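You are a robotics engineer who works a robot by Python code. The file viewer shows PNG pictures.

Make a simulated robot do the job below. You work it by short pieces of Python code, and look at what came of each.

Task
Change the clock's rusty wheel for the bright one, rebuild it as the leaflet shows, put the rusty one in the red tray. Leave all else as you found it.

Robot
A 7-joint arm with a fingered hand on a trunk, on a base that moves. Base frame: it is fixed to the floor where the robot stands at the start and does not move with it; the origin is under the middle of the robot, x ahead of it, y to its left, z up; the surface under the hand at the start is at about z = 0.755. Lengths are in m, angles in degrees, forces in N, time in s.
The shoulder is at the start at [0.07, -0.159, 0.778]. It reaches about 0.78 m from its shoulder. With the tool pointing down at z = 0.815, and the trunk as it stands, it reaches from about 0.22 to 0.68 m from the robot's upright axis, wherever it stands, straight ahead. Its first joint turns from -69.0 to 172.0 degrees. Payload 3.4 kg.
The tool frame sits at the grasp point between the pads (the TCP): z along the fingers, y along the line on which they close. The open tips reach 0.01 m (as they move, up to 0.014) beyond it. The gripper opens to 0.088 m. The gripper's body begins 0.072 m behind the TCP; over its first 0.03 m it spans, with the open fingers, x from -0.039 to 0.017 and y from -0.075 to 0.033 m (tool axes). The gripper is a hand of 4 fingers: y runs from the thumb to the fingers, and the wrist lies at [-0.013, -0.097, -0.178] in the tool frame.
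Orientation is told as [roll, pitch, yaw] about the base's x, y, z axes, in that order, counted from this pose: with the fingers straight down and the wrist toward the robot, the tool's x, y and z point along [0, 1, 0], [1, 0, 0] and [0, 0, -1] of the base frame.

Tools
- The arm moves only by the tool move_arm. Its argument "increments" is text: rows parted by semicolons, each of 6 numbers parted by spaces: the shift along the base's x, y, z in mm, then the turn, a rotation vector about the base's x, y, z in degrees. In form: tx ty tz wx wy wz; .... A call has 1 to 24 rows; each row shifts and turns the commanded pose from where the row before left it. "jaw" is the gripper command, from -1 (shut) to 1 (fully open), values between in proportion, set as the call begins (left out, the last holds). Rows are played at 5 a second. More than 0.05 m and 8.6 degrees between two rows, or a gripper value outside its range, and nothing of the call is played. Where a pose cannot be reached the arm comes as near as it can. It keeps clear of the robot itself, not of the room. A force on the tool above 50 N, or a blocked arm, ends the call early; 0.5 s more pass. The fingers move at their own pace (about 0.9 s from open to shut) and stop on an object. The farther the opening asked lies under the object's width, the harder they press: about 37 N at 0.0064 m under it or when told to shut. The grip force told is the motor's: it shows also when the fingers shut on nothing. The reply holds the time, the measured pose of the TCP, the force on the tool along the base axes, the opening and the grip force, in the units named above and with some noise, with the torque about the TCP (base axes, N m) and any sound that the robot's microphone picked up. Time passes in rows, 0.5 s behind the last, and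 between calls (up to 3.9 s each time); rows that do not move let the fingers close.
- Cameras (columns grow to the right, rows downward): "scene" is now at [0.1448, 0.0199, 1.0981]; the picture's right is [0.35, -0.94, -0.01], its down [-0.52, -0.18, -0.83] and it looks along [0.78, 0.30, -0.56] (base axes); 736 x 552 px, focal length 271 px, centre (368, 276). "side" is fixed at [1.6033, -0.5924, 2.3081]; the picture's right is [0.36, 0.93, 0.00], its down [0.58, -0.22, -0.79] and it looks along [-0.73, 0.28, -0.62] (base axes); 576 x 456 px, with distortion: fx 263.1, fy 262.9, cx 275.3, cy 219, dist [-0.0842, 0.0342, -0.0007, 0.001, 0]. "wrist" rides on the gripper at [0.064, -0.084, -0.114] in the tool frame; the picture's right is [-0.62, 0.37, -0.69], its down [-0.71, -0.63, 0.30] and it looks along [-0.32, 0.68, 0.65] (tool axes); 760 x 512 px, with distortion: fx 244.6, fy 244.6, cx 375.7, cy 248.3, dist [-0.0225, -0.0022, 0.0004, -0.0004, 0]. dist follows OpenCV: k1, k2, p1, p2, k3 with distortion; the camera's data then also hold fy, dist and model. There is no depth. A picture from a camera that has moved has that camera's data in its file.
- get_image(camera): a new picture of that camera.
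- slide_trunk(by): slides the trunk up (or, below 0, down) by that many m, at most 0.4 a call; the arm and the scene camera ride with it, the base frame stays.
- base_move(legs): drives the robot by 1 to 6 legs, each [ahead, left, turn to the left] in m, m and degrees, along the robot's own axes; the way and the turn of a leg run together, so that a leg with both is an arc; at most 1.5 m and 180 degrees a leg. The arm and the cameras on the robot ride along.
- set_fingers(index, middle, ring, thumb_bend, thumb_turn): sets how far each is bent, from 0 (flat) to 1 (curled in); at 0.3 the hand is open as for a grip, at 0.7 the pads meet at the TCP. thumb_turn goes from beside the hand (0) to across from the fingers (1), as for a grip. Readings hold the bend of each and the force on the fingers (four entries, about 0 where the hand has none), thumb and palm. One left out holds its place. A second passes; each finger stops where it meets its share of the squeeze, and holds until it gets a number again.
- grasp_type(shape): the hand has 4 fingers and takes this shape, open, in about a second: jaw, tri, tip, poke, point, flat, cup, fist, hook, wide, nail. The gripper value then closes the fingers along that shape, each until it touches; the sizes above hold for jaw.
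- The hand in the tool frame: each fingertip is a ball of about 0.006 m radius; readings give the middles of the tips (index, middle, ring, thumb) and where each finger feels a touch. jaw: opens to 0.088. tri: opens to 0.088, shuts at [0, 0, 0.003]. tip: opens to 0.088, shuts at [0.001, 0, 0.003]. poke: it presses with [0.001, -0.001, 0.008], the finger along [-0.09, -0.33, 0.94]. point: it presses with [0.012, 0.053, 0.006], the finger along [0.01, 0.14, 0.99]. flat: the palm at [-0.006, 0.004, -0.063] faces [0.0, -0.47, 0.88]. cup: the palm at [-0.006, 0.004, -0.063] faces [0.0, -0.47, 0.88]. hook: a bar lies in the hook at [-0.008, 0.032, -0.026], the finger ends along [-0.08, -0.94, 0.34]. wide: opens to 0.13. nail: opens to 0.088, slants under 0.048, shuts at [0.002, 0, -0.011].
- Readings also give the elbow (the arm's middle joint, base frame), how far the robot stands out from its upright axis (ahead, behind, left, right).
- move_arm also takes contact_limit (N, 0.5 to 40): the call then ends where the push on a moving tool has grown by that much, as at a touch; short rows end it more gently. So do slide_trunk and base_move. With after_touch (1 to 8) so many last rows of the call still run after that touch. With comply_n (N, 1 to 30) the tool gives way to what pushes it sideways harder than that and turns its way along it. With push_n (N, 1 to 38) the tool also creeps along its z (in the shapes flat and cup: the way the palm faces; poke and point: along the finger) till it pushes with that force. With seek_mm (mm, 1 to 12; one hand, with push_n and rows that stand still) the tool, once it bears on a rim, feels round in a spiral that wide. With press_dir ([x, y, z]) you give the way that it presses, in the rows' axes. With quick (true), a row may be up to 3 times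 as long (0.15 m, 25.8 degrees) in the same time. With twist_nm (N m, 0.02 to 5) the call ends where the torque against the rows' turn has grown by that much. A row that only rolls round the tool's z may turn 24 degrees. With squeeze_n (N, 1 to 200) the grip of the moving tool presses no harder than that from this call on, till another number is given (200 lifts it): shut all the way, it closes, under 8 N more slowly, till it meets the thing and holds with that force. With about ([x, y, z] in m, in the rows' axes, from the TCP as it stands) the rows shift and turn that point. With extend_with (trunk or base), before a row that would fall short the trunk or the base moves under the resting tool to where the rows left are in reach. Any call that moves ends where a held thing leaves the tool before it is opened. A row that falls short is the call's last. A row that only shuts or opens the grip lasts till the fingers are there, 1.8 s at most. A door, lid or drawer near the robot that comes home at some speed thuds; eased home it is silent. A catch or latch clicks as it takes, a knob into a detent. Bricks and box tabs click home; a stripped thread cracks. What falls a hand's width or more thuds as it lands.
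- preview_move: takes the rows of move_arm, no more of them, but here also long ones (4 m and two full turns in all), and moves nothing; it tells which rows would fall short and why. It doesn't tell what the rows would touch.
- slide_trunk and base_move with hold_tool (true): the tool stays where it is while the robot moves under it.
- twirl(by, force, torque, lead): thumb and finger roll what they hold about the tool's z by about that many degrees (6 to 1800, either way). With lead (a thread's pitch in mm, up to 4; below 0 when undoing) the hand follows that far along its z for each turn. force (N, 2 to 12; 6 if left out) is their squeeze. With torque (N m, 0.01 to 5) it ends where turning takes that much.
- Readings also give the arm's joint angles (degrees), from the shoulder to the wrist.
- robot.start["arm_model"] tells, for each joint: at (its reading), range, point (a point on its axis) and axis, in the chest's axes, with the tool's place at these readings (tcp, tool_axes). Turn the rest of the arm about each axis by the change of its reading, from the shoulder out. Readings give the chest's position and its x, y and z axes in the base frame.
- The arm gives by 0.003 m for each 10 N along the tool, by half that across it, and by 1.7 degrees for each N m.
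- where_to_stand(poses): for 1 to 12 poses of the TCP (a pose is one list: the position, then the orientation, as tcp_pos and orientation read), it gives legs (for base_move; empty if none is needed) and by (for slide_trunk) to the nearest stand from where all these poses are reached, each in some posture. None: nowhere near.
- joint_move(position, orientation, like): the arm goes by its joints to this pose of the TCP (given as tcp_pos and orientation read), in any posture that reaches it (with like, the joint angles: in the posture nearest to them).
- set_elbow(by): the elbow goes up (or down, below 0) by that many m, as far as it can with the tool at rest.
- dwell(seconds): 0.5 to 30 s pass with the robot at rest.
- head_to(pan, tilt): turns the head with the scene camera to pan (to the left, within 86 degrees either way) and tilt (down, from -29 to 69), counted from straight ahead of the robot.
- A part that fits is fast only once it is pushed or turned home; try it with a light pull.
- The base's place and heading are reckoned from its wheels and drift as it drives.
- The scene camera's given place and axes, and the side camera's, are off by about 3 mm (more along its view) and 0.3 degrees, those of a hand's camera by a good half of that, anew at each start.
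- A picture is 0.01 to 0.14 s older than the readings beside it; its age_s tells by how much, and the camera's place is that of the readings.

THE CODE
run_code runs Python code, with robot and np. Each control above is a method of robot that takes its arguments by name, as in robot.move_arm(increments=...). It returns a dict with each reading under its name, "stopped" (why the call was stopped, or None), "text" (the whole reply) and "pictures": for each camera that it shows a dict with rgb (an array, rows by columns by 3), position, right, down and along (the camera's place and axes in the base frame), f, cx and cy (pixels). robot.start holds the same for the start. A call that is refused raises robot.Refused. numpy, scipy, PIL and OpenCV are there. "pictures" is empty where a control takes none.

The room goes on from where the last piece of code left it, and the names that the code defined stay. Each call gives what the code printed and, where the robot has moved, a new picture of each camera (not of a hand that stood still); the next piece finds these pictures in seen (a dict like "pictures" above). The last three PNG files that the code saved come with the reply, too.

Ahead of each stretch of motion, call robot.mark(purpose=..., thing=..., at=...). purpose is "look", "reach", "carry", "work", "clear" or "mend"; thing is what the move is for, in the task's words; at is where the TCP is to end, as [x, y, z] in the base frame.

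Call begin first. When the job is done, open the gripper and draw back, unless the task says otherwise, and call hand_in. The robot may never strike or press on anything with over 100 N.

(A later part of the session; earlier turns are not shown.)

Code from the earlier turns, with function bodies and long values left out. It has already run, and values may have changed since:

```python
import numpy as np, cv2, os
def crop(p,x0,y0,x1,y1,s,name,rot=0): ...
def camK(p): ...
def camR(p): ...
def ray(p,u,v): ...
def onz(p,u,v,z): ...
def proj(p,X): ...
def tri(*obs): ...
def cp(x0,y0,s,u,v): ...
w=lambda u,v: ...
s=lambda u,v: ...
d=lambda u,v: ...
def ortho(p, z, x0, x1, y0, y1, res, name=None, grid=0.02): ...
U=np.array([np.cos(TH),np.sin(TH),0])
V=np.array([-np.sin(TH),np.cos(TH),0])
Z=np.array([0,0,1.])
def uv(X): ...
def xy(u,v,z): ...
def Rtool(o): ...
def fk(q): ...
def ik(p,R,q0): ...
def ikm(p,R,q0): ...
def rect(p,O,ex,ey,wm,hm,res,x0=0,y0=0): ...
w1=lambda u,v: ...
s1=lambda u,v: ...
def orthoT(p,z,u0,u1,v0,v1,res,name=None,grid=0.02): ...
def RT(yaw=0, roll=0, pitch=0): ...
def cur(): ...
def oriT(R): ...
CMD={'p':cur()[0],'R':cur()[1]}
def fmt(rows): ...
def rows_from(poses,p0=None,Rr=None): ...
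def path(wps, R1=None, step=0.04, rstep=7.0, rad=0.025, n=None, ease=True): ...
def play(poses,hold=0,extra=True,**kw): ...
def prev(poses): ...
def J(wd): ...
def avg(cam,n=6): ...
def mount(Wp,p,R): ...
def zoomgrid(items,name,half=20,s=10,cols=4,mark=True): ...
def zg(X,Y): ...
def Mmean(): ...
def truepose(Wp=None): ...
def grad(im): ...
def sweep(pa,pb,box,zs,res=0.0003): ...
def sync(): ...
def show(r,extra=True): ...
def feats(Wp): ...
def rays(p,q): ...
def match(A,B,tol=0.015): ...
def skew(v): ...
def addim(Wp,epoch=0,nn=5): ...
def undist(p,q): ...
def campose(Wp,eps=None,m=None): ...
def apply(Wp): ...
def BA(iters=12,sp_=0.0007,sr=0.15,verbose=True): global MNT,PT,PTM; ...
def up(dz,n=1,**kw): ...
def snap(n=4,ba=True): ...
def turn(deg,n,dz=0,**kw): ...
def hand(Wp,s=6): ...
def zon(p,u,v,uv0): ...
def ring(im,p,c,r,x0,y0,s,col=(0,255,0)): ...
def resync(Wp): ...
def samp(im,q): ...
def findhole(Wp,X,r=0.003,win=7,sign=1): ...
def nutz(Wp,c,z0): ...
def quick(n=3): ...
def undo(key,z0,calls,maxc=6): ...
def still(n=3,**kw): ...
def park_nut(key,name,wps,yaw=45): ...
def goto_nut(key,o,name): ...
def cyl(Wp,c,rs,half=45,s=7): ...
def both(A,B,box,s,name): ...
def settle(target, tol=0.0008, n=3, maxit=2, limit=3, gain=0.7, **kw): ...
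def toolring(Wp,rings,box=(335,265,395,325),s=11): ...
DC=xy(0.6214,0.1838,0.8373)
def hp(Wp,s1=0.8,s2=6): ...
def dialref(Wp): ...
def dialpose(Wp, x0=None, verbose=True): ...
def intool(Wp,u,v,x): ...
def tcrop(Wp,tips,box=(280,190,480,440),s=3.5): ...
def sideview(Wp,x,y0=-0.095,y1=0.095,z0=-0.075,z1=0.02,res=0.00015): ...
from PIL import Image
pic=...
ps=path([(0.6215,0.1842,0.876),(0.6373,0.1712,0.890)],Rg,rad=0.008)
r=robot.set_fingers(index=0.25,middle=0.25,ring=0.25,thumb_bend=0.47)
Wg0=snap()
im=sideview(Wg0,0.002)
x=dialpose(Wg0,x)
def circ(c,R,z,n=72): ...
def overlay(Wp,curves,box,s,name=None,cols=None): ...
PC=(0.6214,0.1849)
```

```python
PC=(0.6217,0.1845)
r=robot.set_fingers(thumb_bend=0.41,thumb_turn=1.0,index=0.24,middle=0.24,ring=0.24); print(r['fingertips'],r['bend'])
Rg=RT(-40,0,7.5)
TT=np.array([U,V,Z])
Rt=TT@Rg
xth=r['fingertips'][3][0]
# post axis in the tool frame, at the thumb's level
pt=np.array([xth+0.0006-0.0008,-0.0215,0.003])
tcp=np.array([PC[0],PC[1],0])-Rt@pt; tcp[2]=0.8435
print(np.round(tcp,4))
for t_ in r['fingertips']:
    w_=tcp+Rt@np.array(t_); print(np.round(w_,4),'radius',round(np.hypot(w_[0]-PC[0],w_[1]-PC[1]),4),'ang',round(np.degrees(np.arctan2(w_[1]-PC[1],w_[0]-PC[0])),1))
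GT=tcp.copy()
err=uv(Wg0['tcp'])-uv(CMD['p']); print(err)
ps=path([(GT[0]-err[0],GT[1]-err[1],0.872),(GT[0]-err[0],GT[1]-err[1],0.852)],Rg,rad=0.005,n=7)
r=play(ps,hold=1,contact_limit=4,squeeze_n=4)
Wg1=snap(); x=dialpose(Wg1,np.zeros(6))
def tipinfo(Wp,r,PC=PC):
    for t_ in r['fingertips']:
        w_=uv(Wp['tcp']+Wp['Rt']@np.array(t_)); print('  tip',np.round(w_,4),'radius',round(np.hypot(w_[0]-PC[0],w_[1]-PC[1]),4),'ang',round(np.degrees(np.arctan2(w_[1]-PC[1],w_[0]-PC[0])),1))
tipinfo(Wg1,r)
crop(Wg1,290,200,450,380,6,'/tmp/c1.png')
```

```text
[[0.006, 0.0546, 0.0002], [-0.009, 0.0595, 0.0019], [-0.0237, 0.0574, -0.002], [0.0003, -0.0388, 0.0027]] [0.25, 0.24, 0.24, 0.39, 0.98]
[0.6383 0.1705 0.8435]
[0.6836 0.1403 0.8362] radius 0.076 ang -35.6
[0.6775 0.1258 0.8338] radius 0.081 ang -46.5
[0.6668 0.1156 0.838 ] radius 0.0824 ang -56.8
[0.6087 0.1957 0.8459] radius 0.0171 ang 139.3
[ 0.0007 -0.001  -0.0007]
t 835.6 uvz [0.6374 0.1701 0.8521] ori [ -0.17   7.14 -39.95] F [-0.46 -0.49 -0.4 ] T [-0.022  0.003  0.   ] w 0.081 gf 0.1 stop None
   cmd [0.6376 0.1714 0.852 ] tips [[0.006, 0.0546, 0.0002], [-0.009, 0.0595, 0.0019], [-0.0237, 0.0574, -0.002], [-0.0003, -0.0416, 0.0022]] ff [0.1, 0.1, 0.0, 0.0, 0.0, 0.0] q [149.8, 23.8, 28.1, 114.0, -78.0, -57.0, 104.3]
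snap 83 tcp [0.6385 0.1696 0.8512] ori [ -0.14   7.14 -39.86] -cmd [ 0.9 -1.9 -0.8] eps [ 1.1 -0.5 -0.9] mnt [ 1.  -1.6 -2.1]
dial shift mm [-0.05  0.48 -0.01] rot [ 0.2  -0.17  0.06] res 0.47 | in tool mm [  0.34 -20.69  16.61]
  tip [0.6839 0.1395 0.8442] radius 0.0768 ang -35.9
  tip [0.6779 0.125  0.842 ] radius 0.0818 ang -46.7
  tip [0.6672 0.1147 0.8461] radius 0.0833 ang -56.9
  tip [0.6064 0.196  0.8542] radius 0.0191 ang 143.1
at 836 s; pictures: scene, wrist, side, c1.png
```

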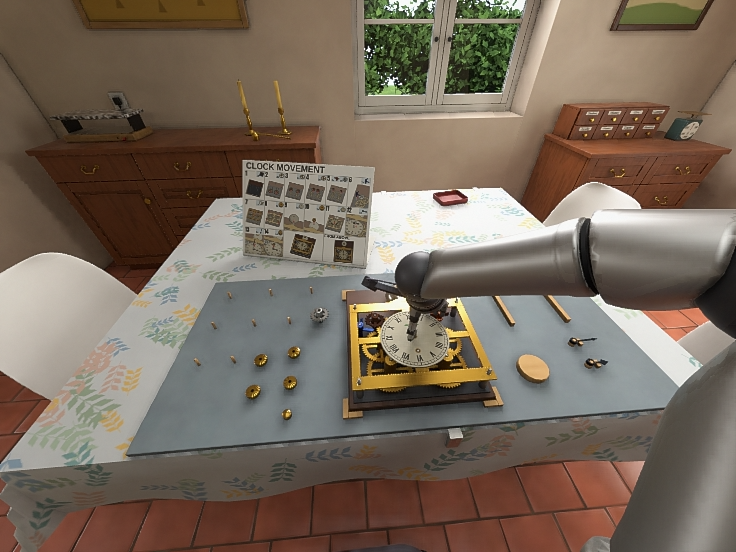

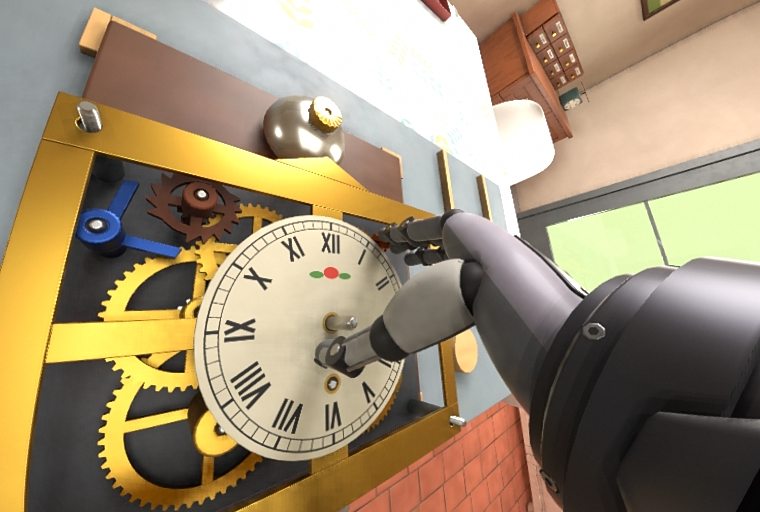

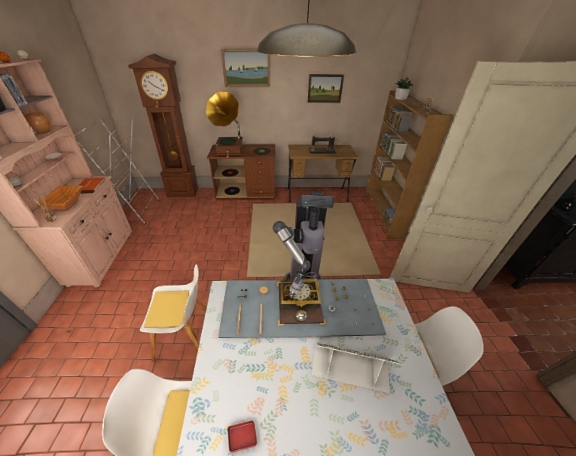

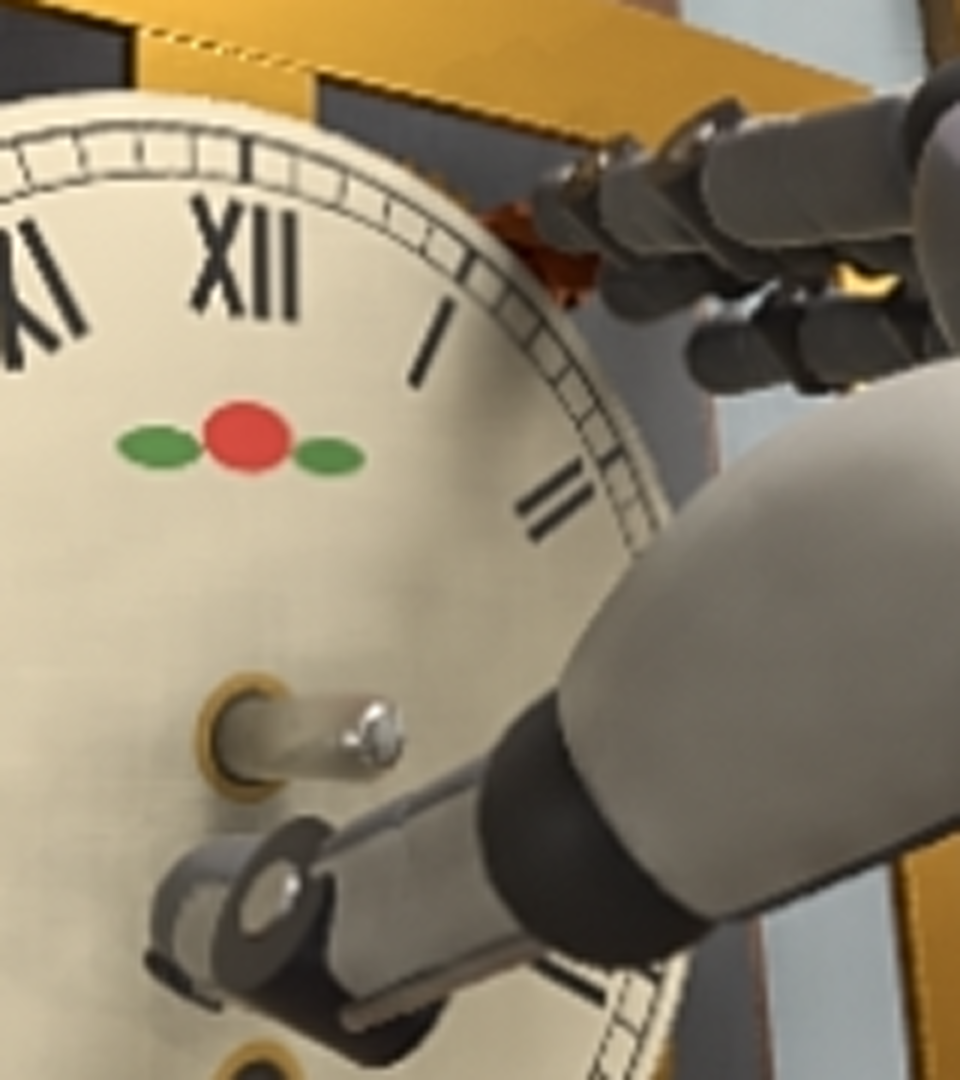

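```python
c_=uv(CMD['p'])+Rt[:,0]*0.0006; c_[2]=0.8440
r=play(path([tuple(c_)],Rg,n=3),hold=1,contact_limit=3)
Wg2=snap(); x=dialpose(Wg2,np.zeros(6)); tipinfo(Wg2,r)
if r['stopped'] is None:
    r=robot.set_fingers(index=0.40,middle=0.40,ring=0.42,thumb_bend=0.60); print(r['text'])
    Wg3=snap(); x=dialpose(Wg3,np.zeros(6)); tipinfo(Wg3,r)
    crop(Wg3,290,200,450,380,6,'/tmp/c1.png')
```

```text
t 836.8 uvz [0.6372 0.1708 0.8427] ori [ -0.25   7.18 -39.92] F [0.25 0.2  0.2 ] T [ 0.01  -0.028 -0.01 ] w 0.0814 gf 0.0 stop None
   cmd [0.638  0.1719 0.844 ] tips [[0.006, 0.0546, 0.0002], [-0.009, 0.0595, 0.0019], [-0.0237, 0.0574, -0.002], [-0.0003, -0.0416, 0.0022]] ff [0.1, 0.1, 0.1, 0.1, 0.1, 0.0] q [149.0, 23.2, 27.6, 114.5, -78.9, -56.0, 105.6]
snap 84 tcp [0.6379 0.1702 0.8434] ori [ -0.16   7.15 -39.85] -cmd [-0.1 -1.7 -0.6] eps [ 0.7 -0.7  0.8] mnt [ 1.1 -1.6 -2.1]
dial shift mm [-0.2   0.58  0.39] rot [ 0.12 -0.17  0.02] res 0.42 | in tool mm [  0.28 -21.01   8.43]
  tip [0.6833 0.1401 0.8364] radius 0.0759 ang -35.8
  tip [0.6772 0.1256 0.8342] radius 0.081 ang -46.7
  tip [0.6666 0.1153 0.8383] radius 0.0825 ang -57.0
  tip [0.6058 0.1965 0.8464] radius 0.02 ang 142.9
clock: 838.1
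tcp_pos: [0.6584, -0.0547, 0.8442]
orientation: [-0.1, 7.4, -59.8]
wrist_force: [-0.4, 0.0, 1.7]
mean force: [-0.14, -0.74, 1.26]
wrist_torque: [0.0, 0.02, 0.06]
grip_width: 0.0703
grip_force: 3.6
shape: fingers
bend: [0.26, 0.28, 0.31, 0.36, 1.0]
finger forces: [0.7, 1.3, 1.4, 0.1, 4.1, 0.0]
fingertips: [[0.006, 0.0541, 0.0017], [-0.0095, 0.0523, 0.0053], [-0.0234, 0.0497, 0.0009], [-0.0017, -0.0312, 0.0037]]
touch: [[0.0052, 0.0479, 0.0004], [-0.0093, 0.0474, 0.0033], [-0.0218, 0.0448, 0.001], [-0.001, -0.0267, -0.0127]]
joint angles: [149.0, 23.4, 27.7, 114.3, -78.6, -56.1, 105.2]
elbow: [0.3786, -0.0808, 1.189]
trunk travel left (down, up): [-0.6, 0.24]
robot x, y, heading: [0.246, 0.2356, -19.2]
stands out: [0.537, 0.235, 0.259, 0.328]
chest position: [0.2471, 0.2367, 0.9787]
chest axes: [[0.9442, -0.3294, -0.0003], [0.3294, 0.9442, 0.001], [-0.0001, -0.001, 1.0]]
head pan, tilt: [-4.9, 40.0]
snap 85 tcp [0.6381 0.1703 0.8445] ori [ -0.13   7.33 -39.84] -cmd [ 0.1 -1.6  0.5] eps [ 0.  -0.8  1.3] mnt [ 1.1 -1.6 -2.2]
dial shift mm [-0.47  1.17  0.84] rot [ 0.16 -0.1  -0.07] res 0.37 | in tool mm [  0.27 -21.56   9.18]
  tip [0.683  0.1407 0.8359] radius 0.0753 ang -35.6
  tip [0.6713 0.1302 0.8326] radius 0.0735 ang -47.6
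  tip [0.6609 0.1208 0.8373] radius 0.0747 ang -58.4
  tip [0.6129 0.1891 0.8448] radius 0.01 ang 152.3
at 838 s; pictures: scene, wrist, side, c1.png
```

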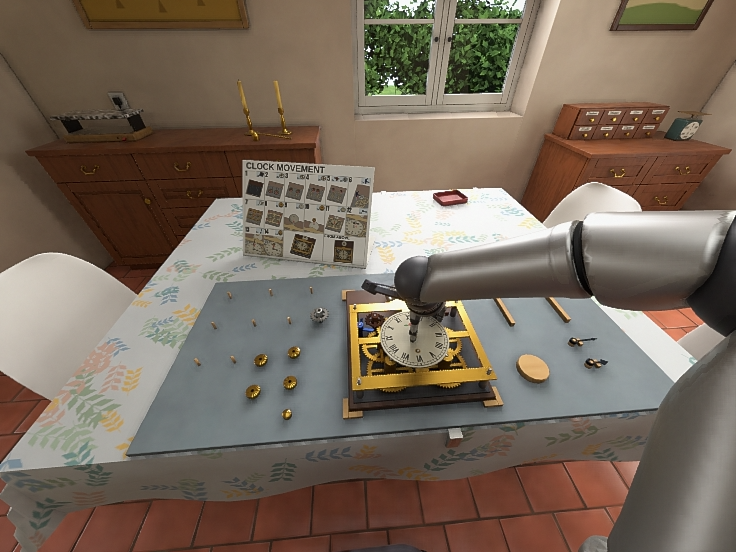

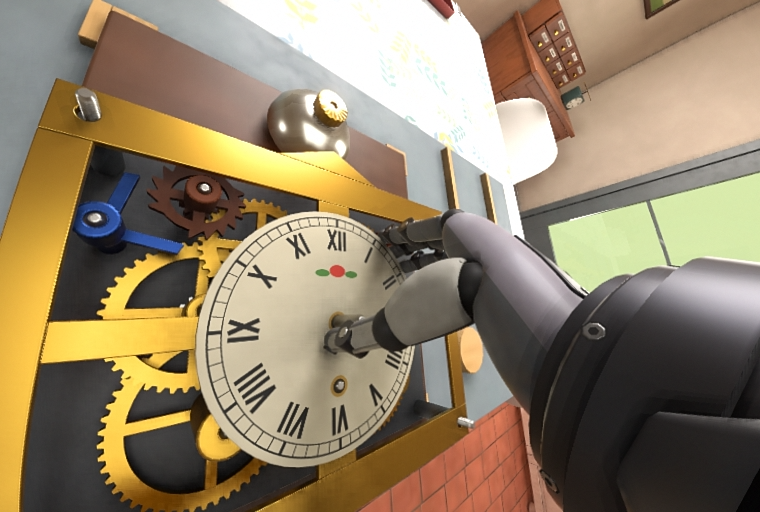

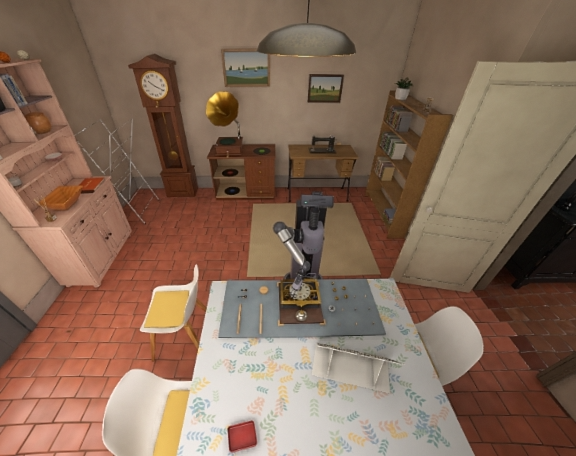

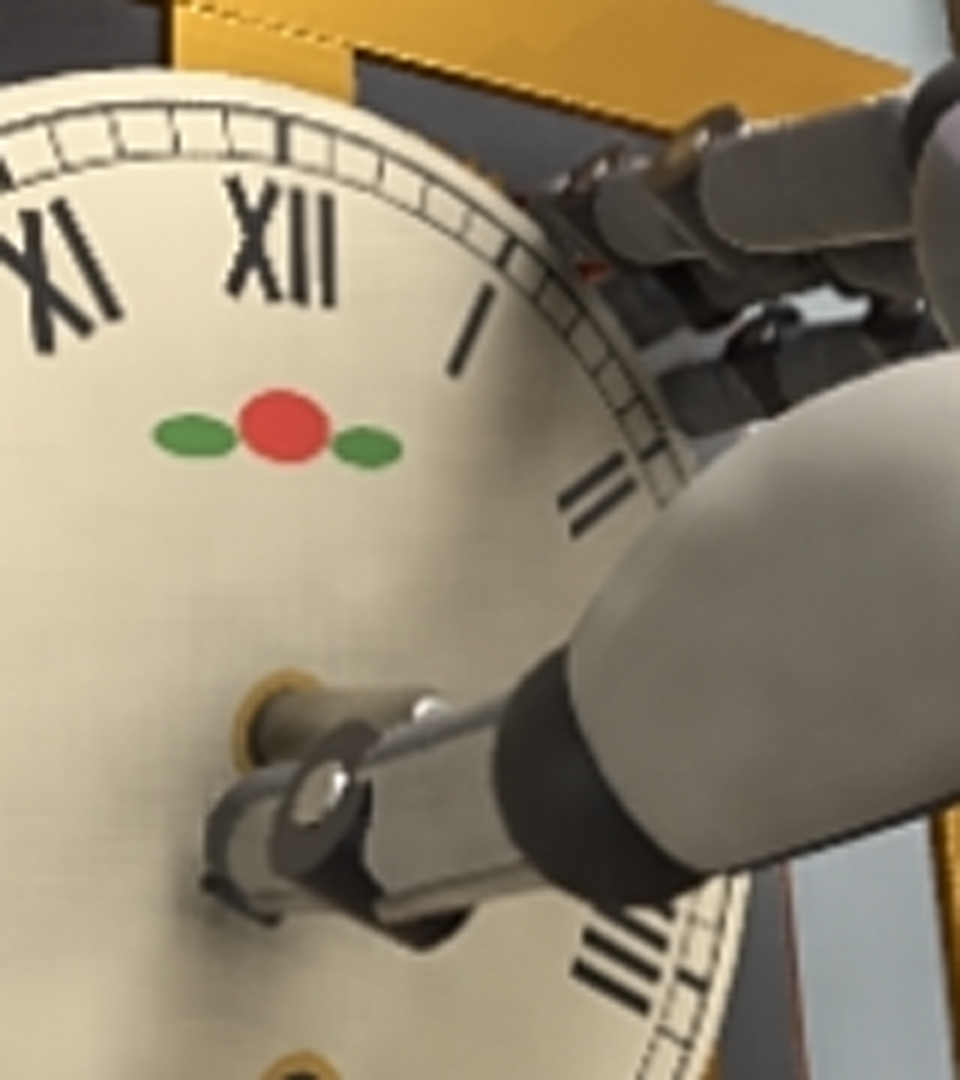

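```python
def rd(r):
    t=r['text'].split('\n')
    keep=('clock','mean force','wrist_force','wrist_torque','grip_force','bend','finger forces','fingertips','touch','sound','stopped','heard')
    print(' | '.join(x for x in t if x.split(':')[0].strip() in keep or 'ound' in x))
    F=np.array(r.get('mean_force',r.get('mean force',r['wrist_force'])),float)
    Rw=CMD['R']; xh=Rw[:,0]; yh=np.cross([0,0,-1],xh)
    print('   F(toolx, horiz y, up)',np.round([F@xh,F@yh,F[2]],2), 'stopped',r['stopped'])
print([k for k in r.keys()])
c_=uv(CMD['p'])+Rt[:,0]*0.003
r=play(path([tuple(c_)],Rg,n=4),hold=3,extra=False); rd(r)
Wg4=snap(); x=dialpose(Wg4,np.zeros(6)); tipinfo(Wg4,r)
crop(Wg4,290,200,450,380,6,'/tmp/c1.png')
```

```text
['stopped', 'text', 'clock', 'tcp_pos', 'orientation', 'wrist_force', 'mean force', 'wrist_torque', 'grip_width', 'grip_force', 'shape', 'bend', 'finger forces', 'fingertips', 'touch', 'joint angles', 'elbow', 'trunk travel left (down, up)', 'robot x, y, heading', 'stands out', 'chest position', 'chest axes', 'head pan, tilt', 'pictures']
t 839.6 uvz [0.638  0.1723 0.8434] ori [ -0.12   7.23 -39.91] F [-1.81 -3.84  3.1 ] T [0.012 0.026 0.01 ] w 0.0699 gf 5.2 stop None
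   > mean force: [-2.52, -1.94, 2.32]
   > touch: [[0.0055, 0.048, 0.0005], [-0.0091, 0.0468, 0.0025], [-0.023, 0.0447, 0.0013], [-0.0023, -0.0337, 0.0094]]
clock: 839.6 | wrist_force: [-3.0, -3.0, 3.1] | mean force: [-2.52, -1.94, 2.32] | wrist_torque: [0.02, 0.02, 0.01] | grip_force: 5.2 | bend: [0.26, 0.28, 0.31, 0.35, 1.0] | finger forces: [0.6, 1.4, 2.1, 0.0, 5.5, 0.1] | fingertips: [[0.006, 0.0541, 0.0017], [-0.0104, 0.0521, 0.0046], [-0.0234, 0.0497, 0.0009], [-0.0044, -0.0316, 0.0042]] | touch: [[0.0055, 0.048, 0.0005], [-0.0091, 0.0468, 0.0025], [-0.023, 0.0447, 0.0013], [-0.0023, -0.0337, 0.0094]]
   F(toolx, horiz y, up) [-3.15  0.41  2.32] stopped None
snap 86 tcp [0.6393 0.1719 0.8442] ori [ -0.12   7.29 -39.89] -cmd [-0.6 -2.2  0.2] eps [ 1.3 -0.4  0.8] mnt [ 1.1 -1.5 -2.2]
dial shift mm [-0.57  1.36  0.74] rot [ 0.17 -0.12  0.52] res 0.38 | in tool mm [ -1.68 -21.67   9.03]
  tip [0.6841 0.1423 0.8357] radius 0.0754 ang -34.1
  tip [0.6718 0.1312 0.8331] radius 0.0732 ang -46.8
  tip [0.662  0.1224 0.8371] radius 0.074 ang -57.0
  tip [0.612  0.189  0.8441] radius 0.0107 ang 155.1
at 840 s; pictures: scene, wrist, side, c1.png
```

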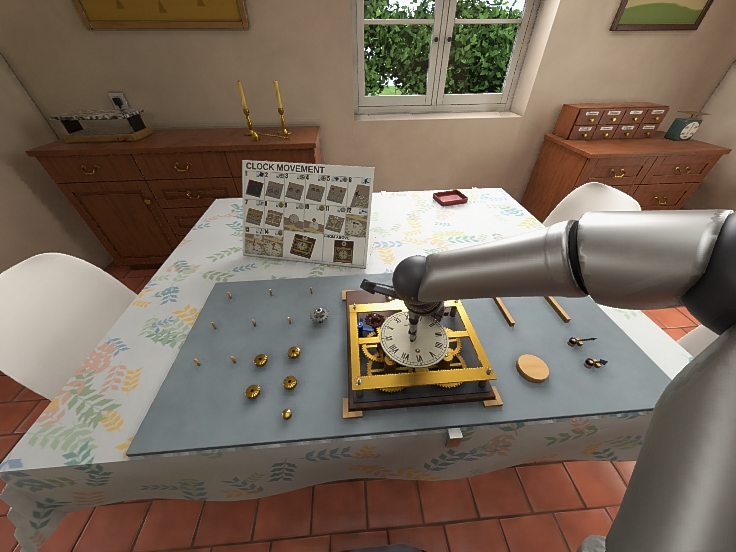

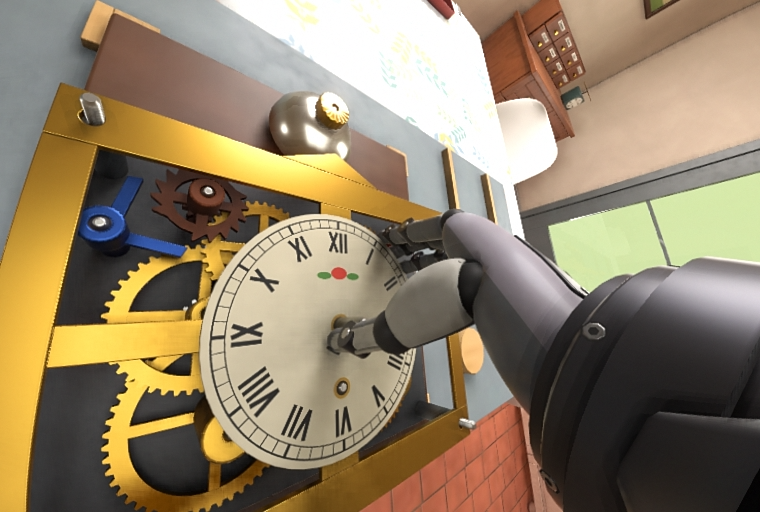

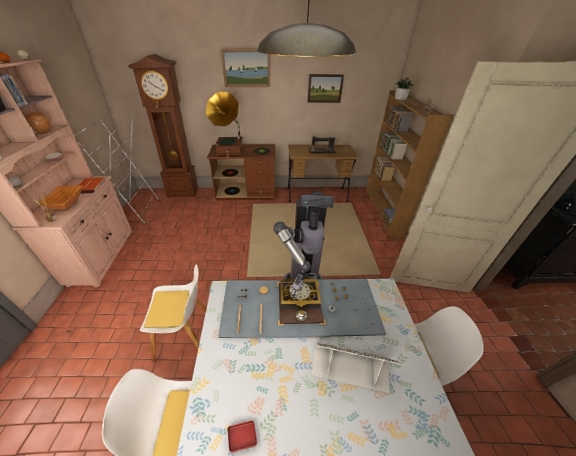

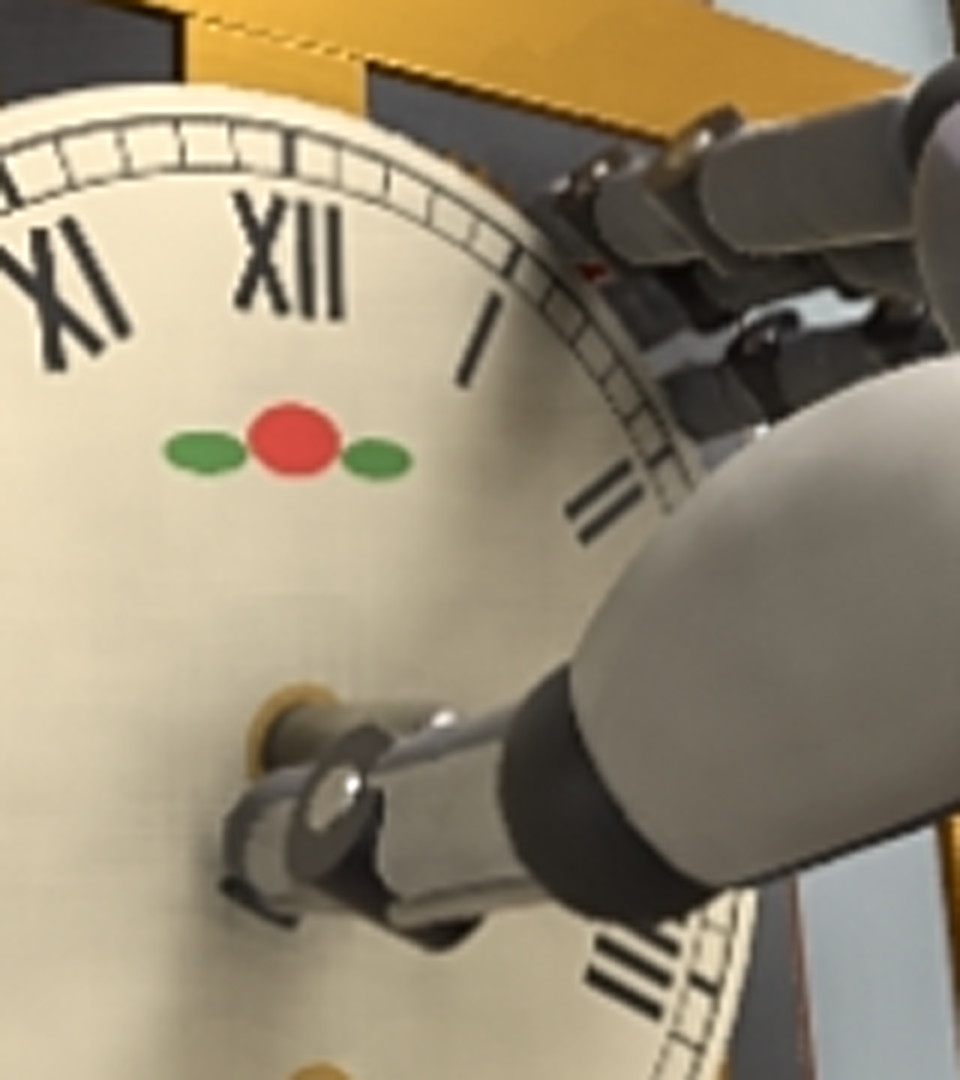

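```python
r=robot.set_fingers(thumb_bend=0.43,thumb_turn=0.985); rd(r)
c_=uv(CMD['p'])+np.array([0,0,0.001])
r=play(path([tuple(c_)],Rg,n=2),hold=1,extra=False); rd(r)
Wg5=snap(); x=dialpose(Wg5,np.zeros(6)); tipinfo(Wg5,r)
```

```text
clock: 840.5 | wrist_force: [-0.2, -3.5, 2.5] | mean force: [-0.83, -2.95, 2.35] | wrist_torque: [-0.02, 0.01, 0.01] | grip_force: 2.0 | bend: [0.27, 0.28, 0.31, 0.36, 0.98] | finger forces: [0.4, 0.8, 1.7, 0.0, 1.0, 0.0] | fingertips: [[0.0057, 0.0531, 0.0015], [-0.0104, 0.0521, 0.0046], [-0.0234, 0.0497, 0.0009], [0.0003, -0.0359, 0.0043]] | touch: [[0.0046, 0.0471, -0.0015], [-0.0086, 0.0476, 0.0027], [-0.0225, 0.0438, 0.0009], [0.0003, -0.0349, 0.0101]]
   F(toolx, horiz y, up) [-2.2   2.13  2.35] stopped None
t 841.9 uvz [0.6406 0.1733 0.8441] ori [ -0.1    7.33 -39.91] F [ 1.   -2.19 -0.5 ] T [-0.038 -0.014  0.02 ] w 0.0773 gf 1.1 stop stopped in row 3: the held thing left the tool; the commanded pose is now the measured one
   > touch: [-, [-0.0095, 0.047, 0.0028], [-0.0234, 0.0436, 0.0026], -]
   > stopped in row 3: the held thing left the tool; the commanded pose is now the measured one
clock: 841.9 | wrist_force: [0.2, -2.4, -0.5] | wrist_torque: [-0.04, 0.0, 0.02] | grip_force: 1.1 | bend: [0.27, 0.29, 0.32, 0.36, 0.97] | finger forces: [0.0, 0.8, 1.4, 0.0, 0.0, 0.0] | fingertips: [[0.0057, 0.0531, 0.0015], [-0.0104, 0.0521, 0.0046], [-0.0246, 0.0479, 0.0006], [0.0024, -0.0387, 0.0039]] | touch: [-, [-0.0095, 0.047, 0.0028], [-0.0234, 0.0436, 0.0026], -]
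   F(toolx, horiz y, up) [-1.04  2.17 -0.5 ] stopped stopped in row 3: the held thing left the tool; the commanded pose is now the measured one
snap 87 tcp [0.6413 0.1724 0.8439] ori [ -0.14   7.3  -39.91] -cmd [ 0.6 -0.9 -0.2] eps [ 0.6 -0.9 -0.2] mnt [ 1.2 -1.5 -2.3]
dial shift mm [-0.54  1.53  0.78] rot [ 0.18 -0.15  1.37] res 0.39 | in tool mm [ -3.19 -22.99   8.86]
  tip [0.6852 0.1431 0.8357] radius 0.0758 ang -33.1
  tip [0.6738 0.1317 0.8328] radius 0.0742 ang -45.4
  tip [0.6619 0.1231 0.8373] radius 0.0734 ang -56.8
  tip [0.613  0.1992 0.845 ] radius 0.0171 ang 120.6
at 842 s; pictures: scene, wrist, side
```

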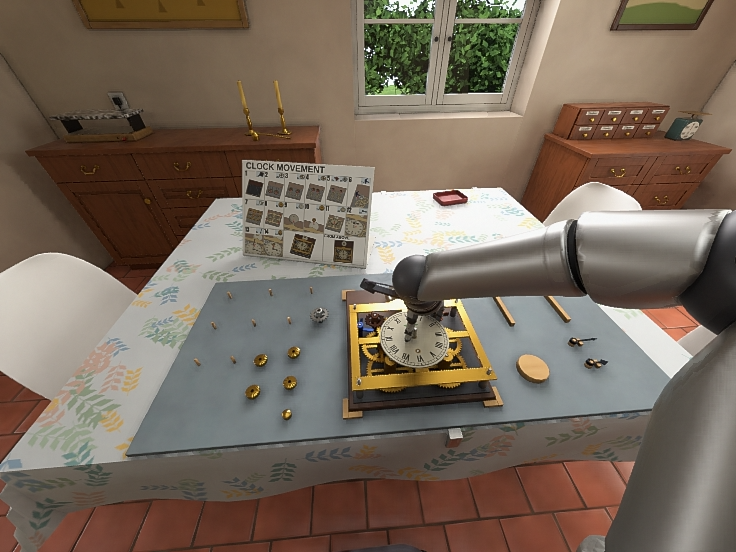

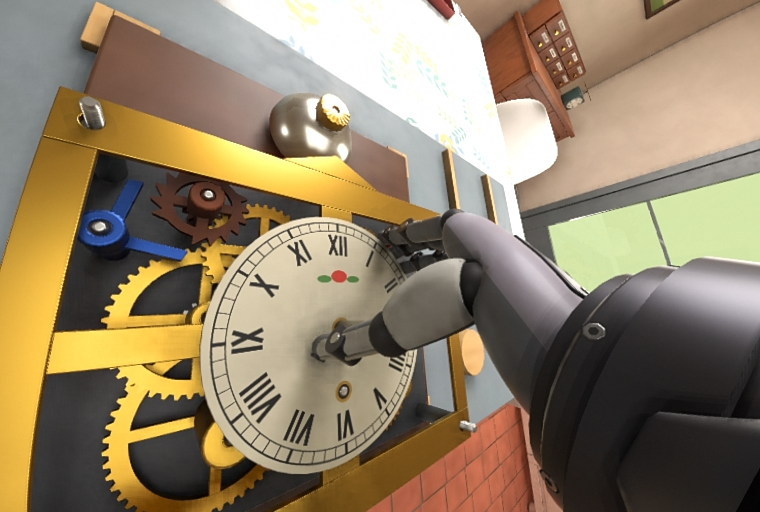

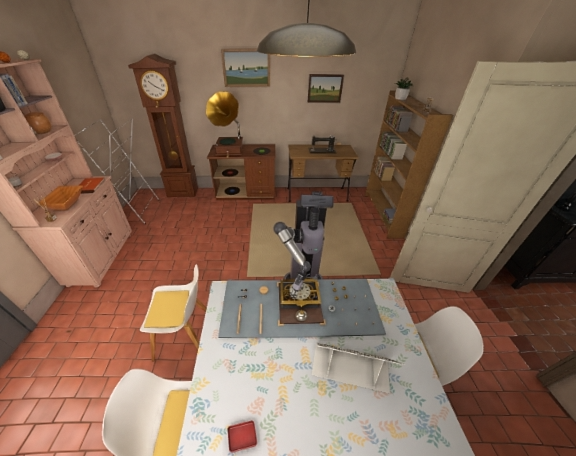

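```python
r=robot.set_fingers(thumb_bend=0.47,thumb_turn=1.0); rd(r)
Wg6=snap(); x=dialpose(Wg6,x); tipinfo(Wg6,r)
def intoolv(Wp,P_): return Wp['Rt'].T@(xy(*P_)-Wp['tcp'])
print('post in tool',np.round(intoolv(Wg6,(PC[0],PC[1],0.845))*1000,2))
crop(Wg6,290,280,400,380,9,'/tmp/c1.png')
```

```text
clock: 842.7 | wrist_force: [0.2, -2.2, 0.7] | mean force: [0.09, -2.49, -0.15] | wrist_torque: [-0.02, 0.03, -0.01] | grip_force: 1.1 | bend: [0.27, 0.29, 0.32, 0.52, 0.98] | finger forces: [0.0, 0.6, 1.4, 0.1, 0.1, 0.0] | fingertips: [[0.0057, 0.0531, 0.0015], [-0.0104, 0.0521, 0.0046], [-0.0246, 0.0479, 0.0006], [-0.0005, -0.0345, 0.0029]] | touch: [-, [-0.0095, 0.0466, 0.0032], [-0.0227, 0.0439, 0.0015], -]
   F(toolx, horiz y, up) [-1.18  2.2  -0.15] stopped None
snap 88 tcp [0.6412 0.1724 0.8441] ori [ -0.1    7.32 -39.89] -cmd [ 0.5 -0.9 -0. ] eps [ 0.5 -1.  -0.1] mnt [ 1.1 -1.5 -2.2]
dial shift mm [-0.64  1.66  0.83] rot [ 0.12 -0.21  1.32] res 0.41 | in tool mm [ -3.02 -23.08   8.96]
  tip [0.6851 0.1431 0.8358] radius 0.0757 ang -33.2
  tip [0.6737 0.1316 0.8329] radius 0.0741 ang -45.5
  tip [0.6618 0.1231 0.8374] radius 0.0733 ang -56.9
  tip [0.6143 0.1942 0.8456] radius 0.0122 ang 127.5
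post in tool [ -3.17 -22.64   1.97]
at 843 s; pictures: scene, wrist, side, c1.png
```

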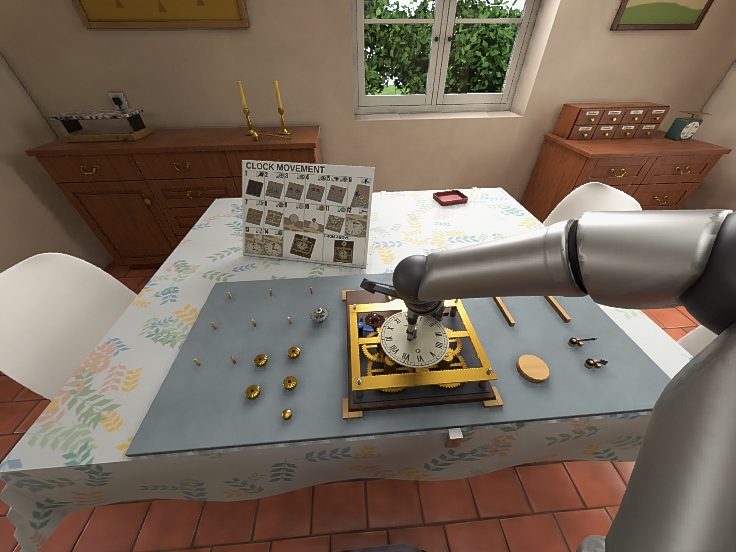

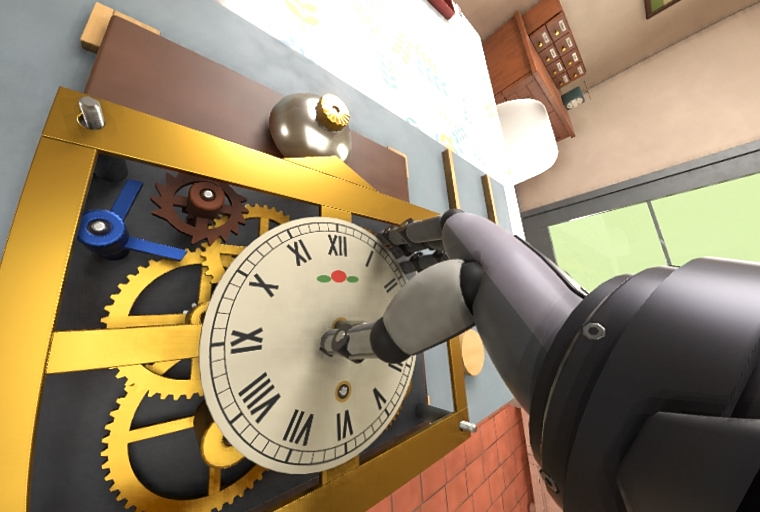

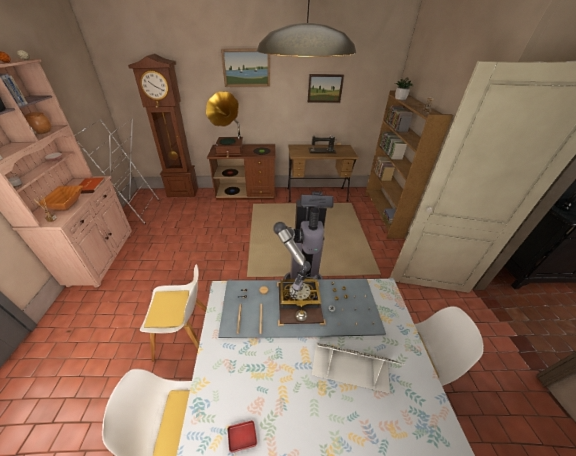

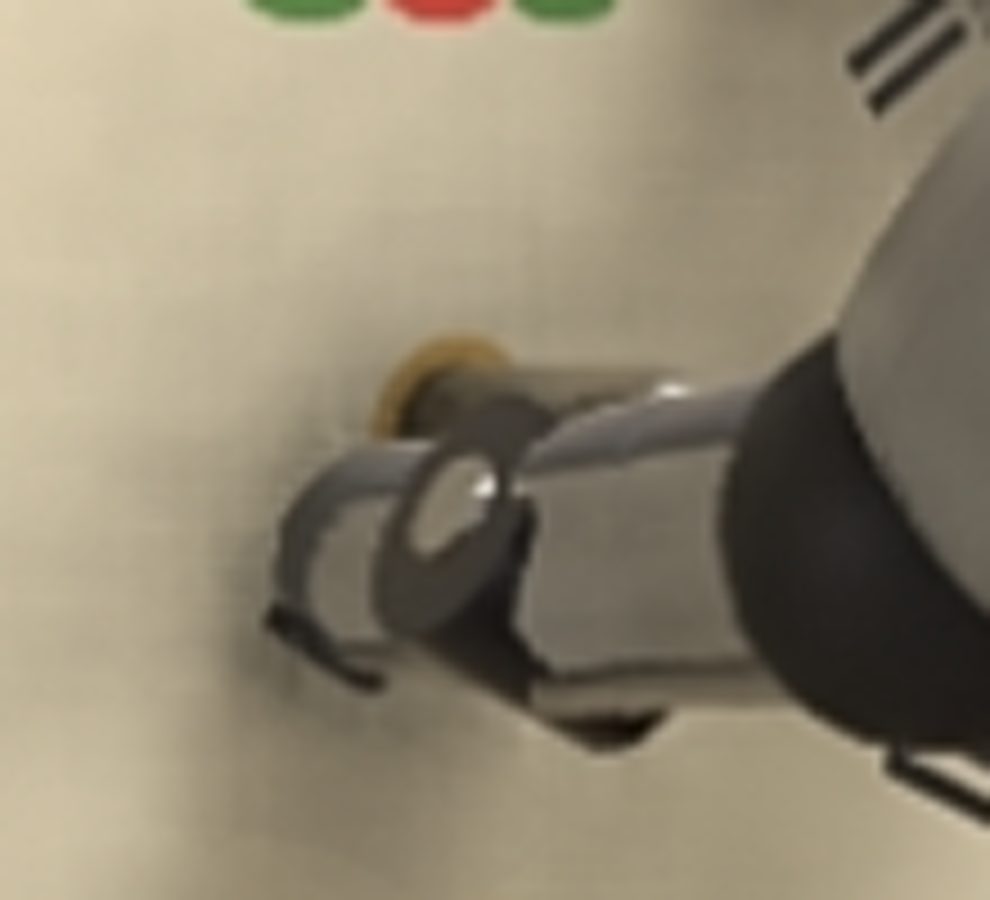

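```python
c_=uv(CMD['p'])-Rt[:,0]*0.0016+np.array([0,0,0.0003])
r=play(path([tuple(c_)],Rg,n=2),hold=1,extra=False,squeeze_n=12); rd(r)
Wg7=snap(); x=dialpose(Wg7,x)
pp=intoolv(Wg7,(PC[0],PC[1],0.845)); print('post in tool',np.round(pp*1000,2))
if -0.0026<pp[0]<-0.0008:
    r=robot.set_fingers(index=0.42,middle=0.42,ring=0.44,thumb_bend=0.65); rd(r)
    Wg8=snap(); x=dialpose(Wg8,x); tipinfo(Wg8,r)
    print('post in tool',np.round(intoolv(Wg8,(PC[0],PC[1],0.845))*1000,2))
    crop(Wg8,290,200,450,380,6,'/tmp/c1.png')
```

```text
t 843.6 uvz [0.6404 0.1713 0.8433] ori [ -0.02   7.36 -39.84] F [ 0.78 -0.99  0.1 ] T [-0.038  0.018  0.02 ] w 0.0716 gf 1.1 stop None
   > touch: [-, [-0.0089, 0.0462, 0.0041], [-0.0224, 0.043, 0.0016], -]
clock: 843.6 | wrist_force: [0.4, -1.2, 0.1] | wrist_torque: [-0.03, 0.03, 0.02] | grip_force: 1.1 | bend: [0.27, 0.29, 0.32, 0.52, 0.99] | finger forces: [0.0, 0.6, 1.1, 0.0, 0.0, 0.0] | fingertips: [[0.0057, 0.0531, 0.0015], [-0.0096, 0.0511, 0.0052], [-0.0246, 0.0479, 0.0006], [0.0001, -0.0336, 0.0029]] | touch: [-, [-0.0089, 0.0462, 0.0041], [-0.0224, 0.043, 0.0016], -]
   F(toolx, horiz y, up) [-0.26  1.24  0.1 ] stopped None
snap 89 tcp [0.6409 0.1713 0.844 ] ori [ -0.06   7.33 -39.85] -cmd [ 1.3 -0.8 -0.4] eps [ 0.5 -0.   0.8] mnt [ 1.1 -1.5 -2.3]
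dial shift mm [-0.66  1.61  0.68] rot [ 0.16 -0.19  1.27] res 0.41 | in tool mm [ -2.07 -23.54   9.14]
post in tool [ -2.17 -23.12   2.01]
clock: 844.6 | wrist_force: [0.9, 3.0, 1.7] | mean force: [0.7, 0.52, 0.78] | wrist_torque: [0.02, 0.01, -0.05] | grip_force: 8.9 | bend: [0.26, 0.28, 0.31, 0.55, 1.0] | finger forces: [1.0, 3.1, 3.4, 0.0, 10.2, 0.1] | fingertips: [[0.0057, 0.0531, 0.0015], [-0.0105, 0.0515, 0.0042], [-0.0244, 0.0493, 0.0007], [-0.0005, -0.0291, 0.0036]] | touch: [[0.0056, 0.0481, 0.0004], [-0.0095, 0.0478, 0.0032], [-0.0231, 0.0454, 0.0004], [-0.0001, -0.0249, 0.0015]]
   F(toolx, horiz y, up) [ 0.87 -0.1   0.78] stopped None
snap 90 tcp [0.6394 0.1726 0.8438] ori [ -0.08   7.25 -39.85] -cmd [-0.2  0.5 -0.6] eps [ 0.8 -0.8 -0.2] mnt [ 1.2 -1.4 -2.2]
dial shift mm [-0.55  1.56  0.27] rot [ 0.14 -0.13  1.29] res 0.4 | in tool mm [ -2.07 -21.44   9.02]
  tip [0.6833 0.1434 0.8356] radius 0.0741 ang -33.7
  tip [0.6715 0.1321 0.8332] radius 0.0722 ang -46.4
  tip [0.6612 0.1226 0.8369] radius 0.0735 ang -57.4
  tip [0.6166 0.191  0.8439] radius 0.0083 ang 128.3
post in tool [ -2.2  -21.18   1.5 ]
at 845 s; pictures: scene, wrist, side, c1.png
```

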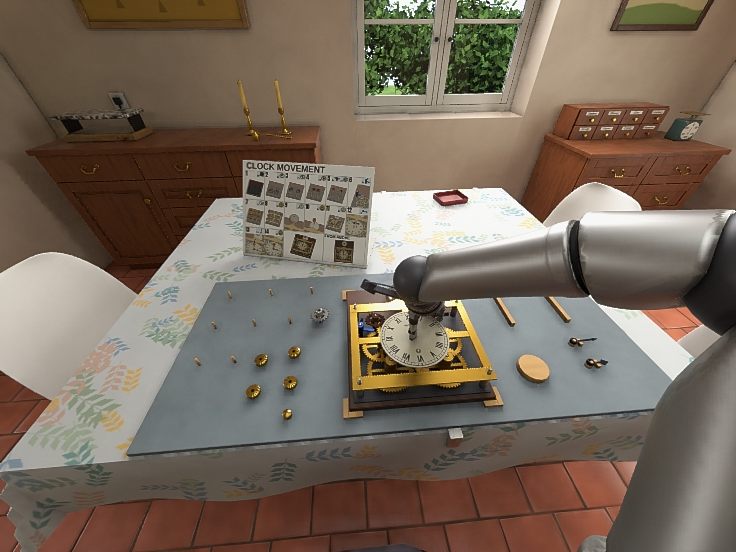

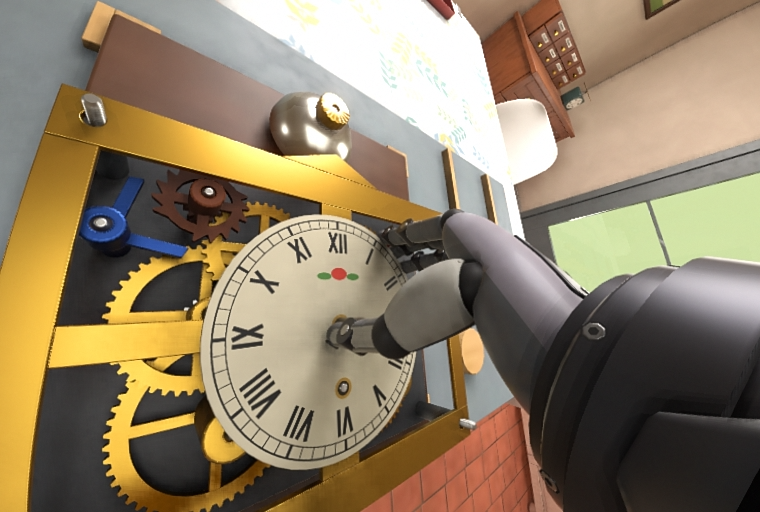

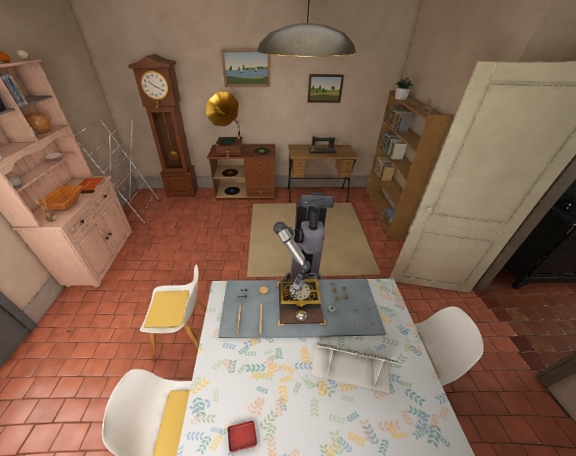

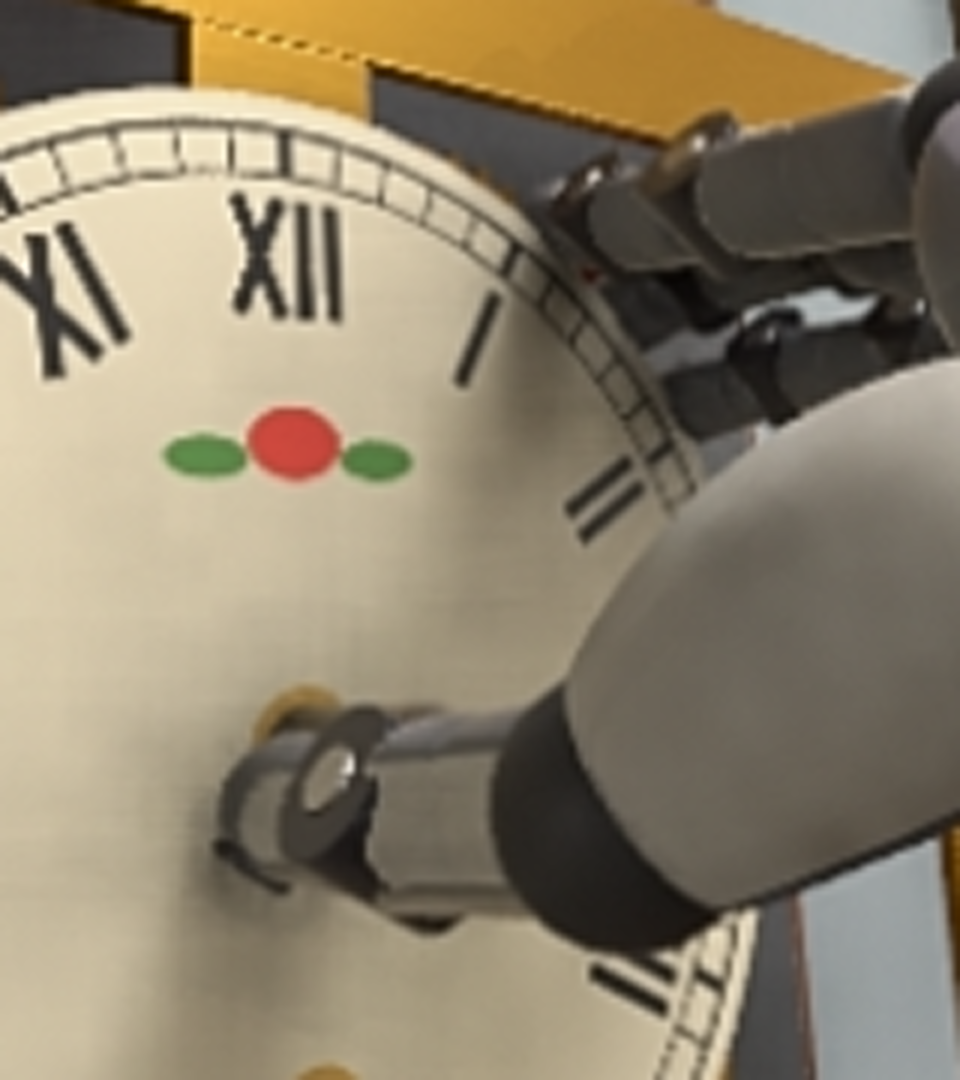

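```python
robot.mark(purpose='reach',thing="clock's frame with its dial",at=list(CMD['p']))
r=still(2,squeeze_n=28); rd(r)
r=robot.set_fingers(index=0.45,middle=0.45,ring=0.46,thumb_bend=0.70); rd(r)
Wg9=snap(); x=dialpose(Wg9,x); tipinfo(Wg9,r)
print('post in tool',np.round(intoolv(Wg9,(PC[0],PC[1],0.845))*1000,2))
crop(Wg9,290,200,450,380,6,'/tmp/c1.png')
```

```text
t 845.7 uvz [0.638  0.1726 0.8417] ori [ -0.1    7.15 -40.19] F [0.21 3.26 1.2 ] T [-0.067  0.008 -0.15 ] w 0.0682 gf 10.8 stop None
   cmd [0.6396 0.1721 0.8444] tips [[0.006, 0.0551, -0.0013], [-0.0101, 0.0523, 0.0038], [-0.0241, 0.0507, -0.0001], [-0.005, -0.028, 0.0027]] ff [0.0, 4.0, 5.1, 0.1, 11.7, 0.0] q [148.8, 22.8, 27.8, 113.8, -78.3, -56.0, 105.5]
   > mean force: [1.63, 3.25, 1.2]
   > touch: [-, [-0.011, 0.0488, 0.0018], [-0.0242, 0.0468, 0.0004], [-0.0041, -0.0253, 0.0001]]
clock: 845.7 | wrist_force: [1.3, 3.0, 1.2] | mean force: [1.63, 3.25, 1.2] | wrist_torque: [-0.06, 0.03, -0.15] | grip_force: 10.8 | bend: [0.27, 0.28, 0.3, 0.6, 1.0] | finger forces: [0.0, 4.0, 5.1, 0.1, 11.7, 0.0] | fingertips: [[0.006, 0.0551, -0.0013], [-0.0101, 0.0523, 0.0038], [-0.0241, 0.0507, -0.0001], [-0.005, -0.028, 0.0027]] | touch: [-, [-0.011, 0.0488, 0.0018], [-0.0242, 0.0468, 0.0004], [-0.0041, -0.0253, 0.0001]]
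   F(toolx, horiz y, up) [ 3.04 -1.99  1.2 ] stopped None
clock: 847.1 | wrist_force: [0.3, 4.8, 3.9] | mean force: [0.6, 3.82, 2.68] | wrist_torque: [-0.23, -0.04, -0.11] | grip_force: 23.3 | bend: [0.29, 0.27, 0.31, 0.34, 1.0] | finger forces: [9.0, 6.4, 5.4, 0.0, 26.5, 0.0] | fingertips: [[0.0058, 0.0518, 0.0012], [-0.0097, 0.0537, 0.0044], [-0.024, 0.0497, -0.001], [-0.005, -0.0267, 0.0042]] | touch: [[0.0054, 0.0491, 0.0018], [-0.0089, 0.0495, 0.0045], [-0.0236, 0.0468, 0.0017], [-0.0047, -0.0243, -0.0038]]
   F(toolx, horiz y, up) [ 2.44 -3.    2.68] stopped None
snap 91 tcp [0.6391 0.1731 0.8454] ori [ -0.18   6.88 -39.92] -cmd [-0.5  1.1  1. ] eps [ 0.6  0.8 -0. ] mnt [ 1.2 -1.4 -2.2]
dial shift mm [-0.59 -0.13  0.26] rot [ 0.05 -0.3   1.81] res 0.37 | in tool mm [ -3.62 -19.68  10.3 ]
  tip [0.6821 0.1447 0.838 ] radius 0.0724 ang -33.4
  tip [0.6733 0.1318 0.8347] radius 0.0738 ang -45.6
  tip [0.6616 0.123  0.8405] radius 0.0733 ang -57.0
  tip [0.6152 0.1866 0.8445] radius 0.0069 ang 162.0
post in tool [ -2.44 -20.42   2.9 ]
at 847 s; pictures: scene, wrist, side, c1.png
```

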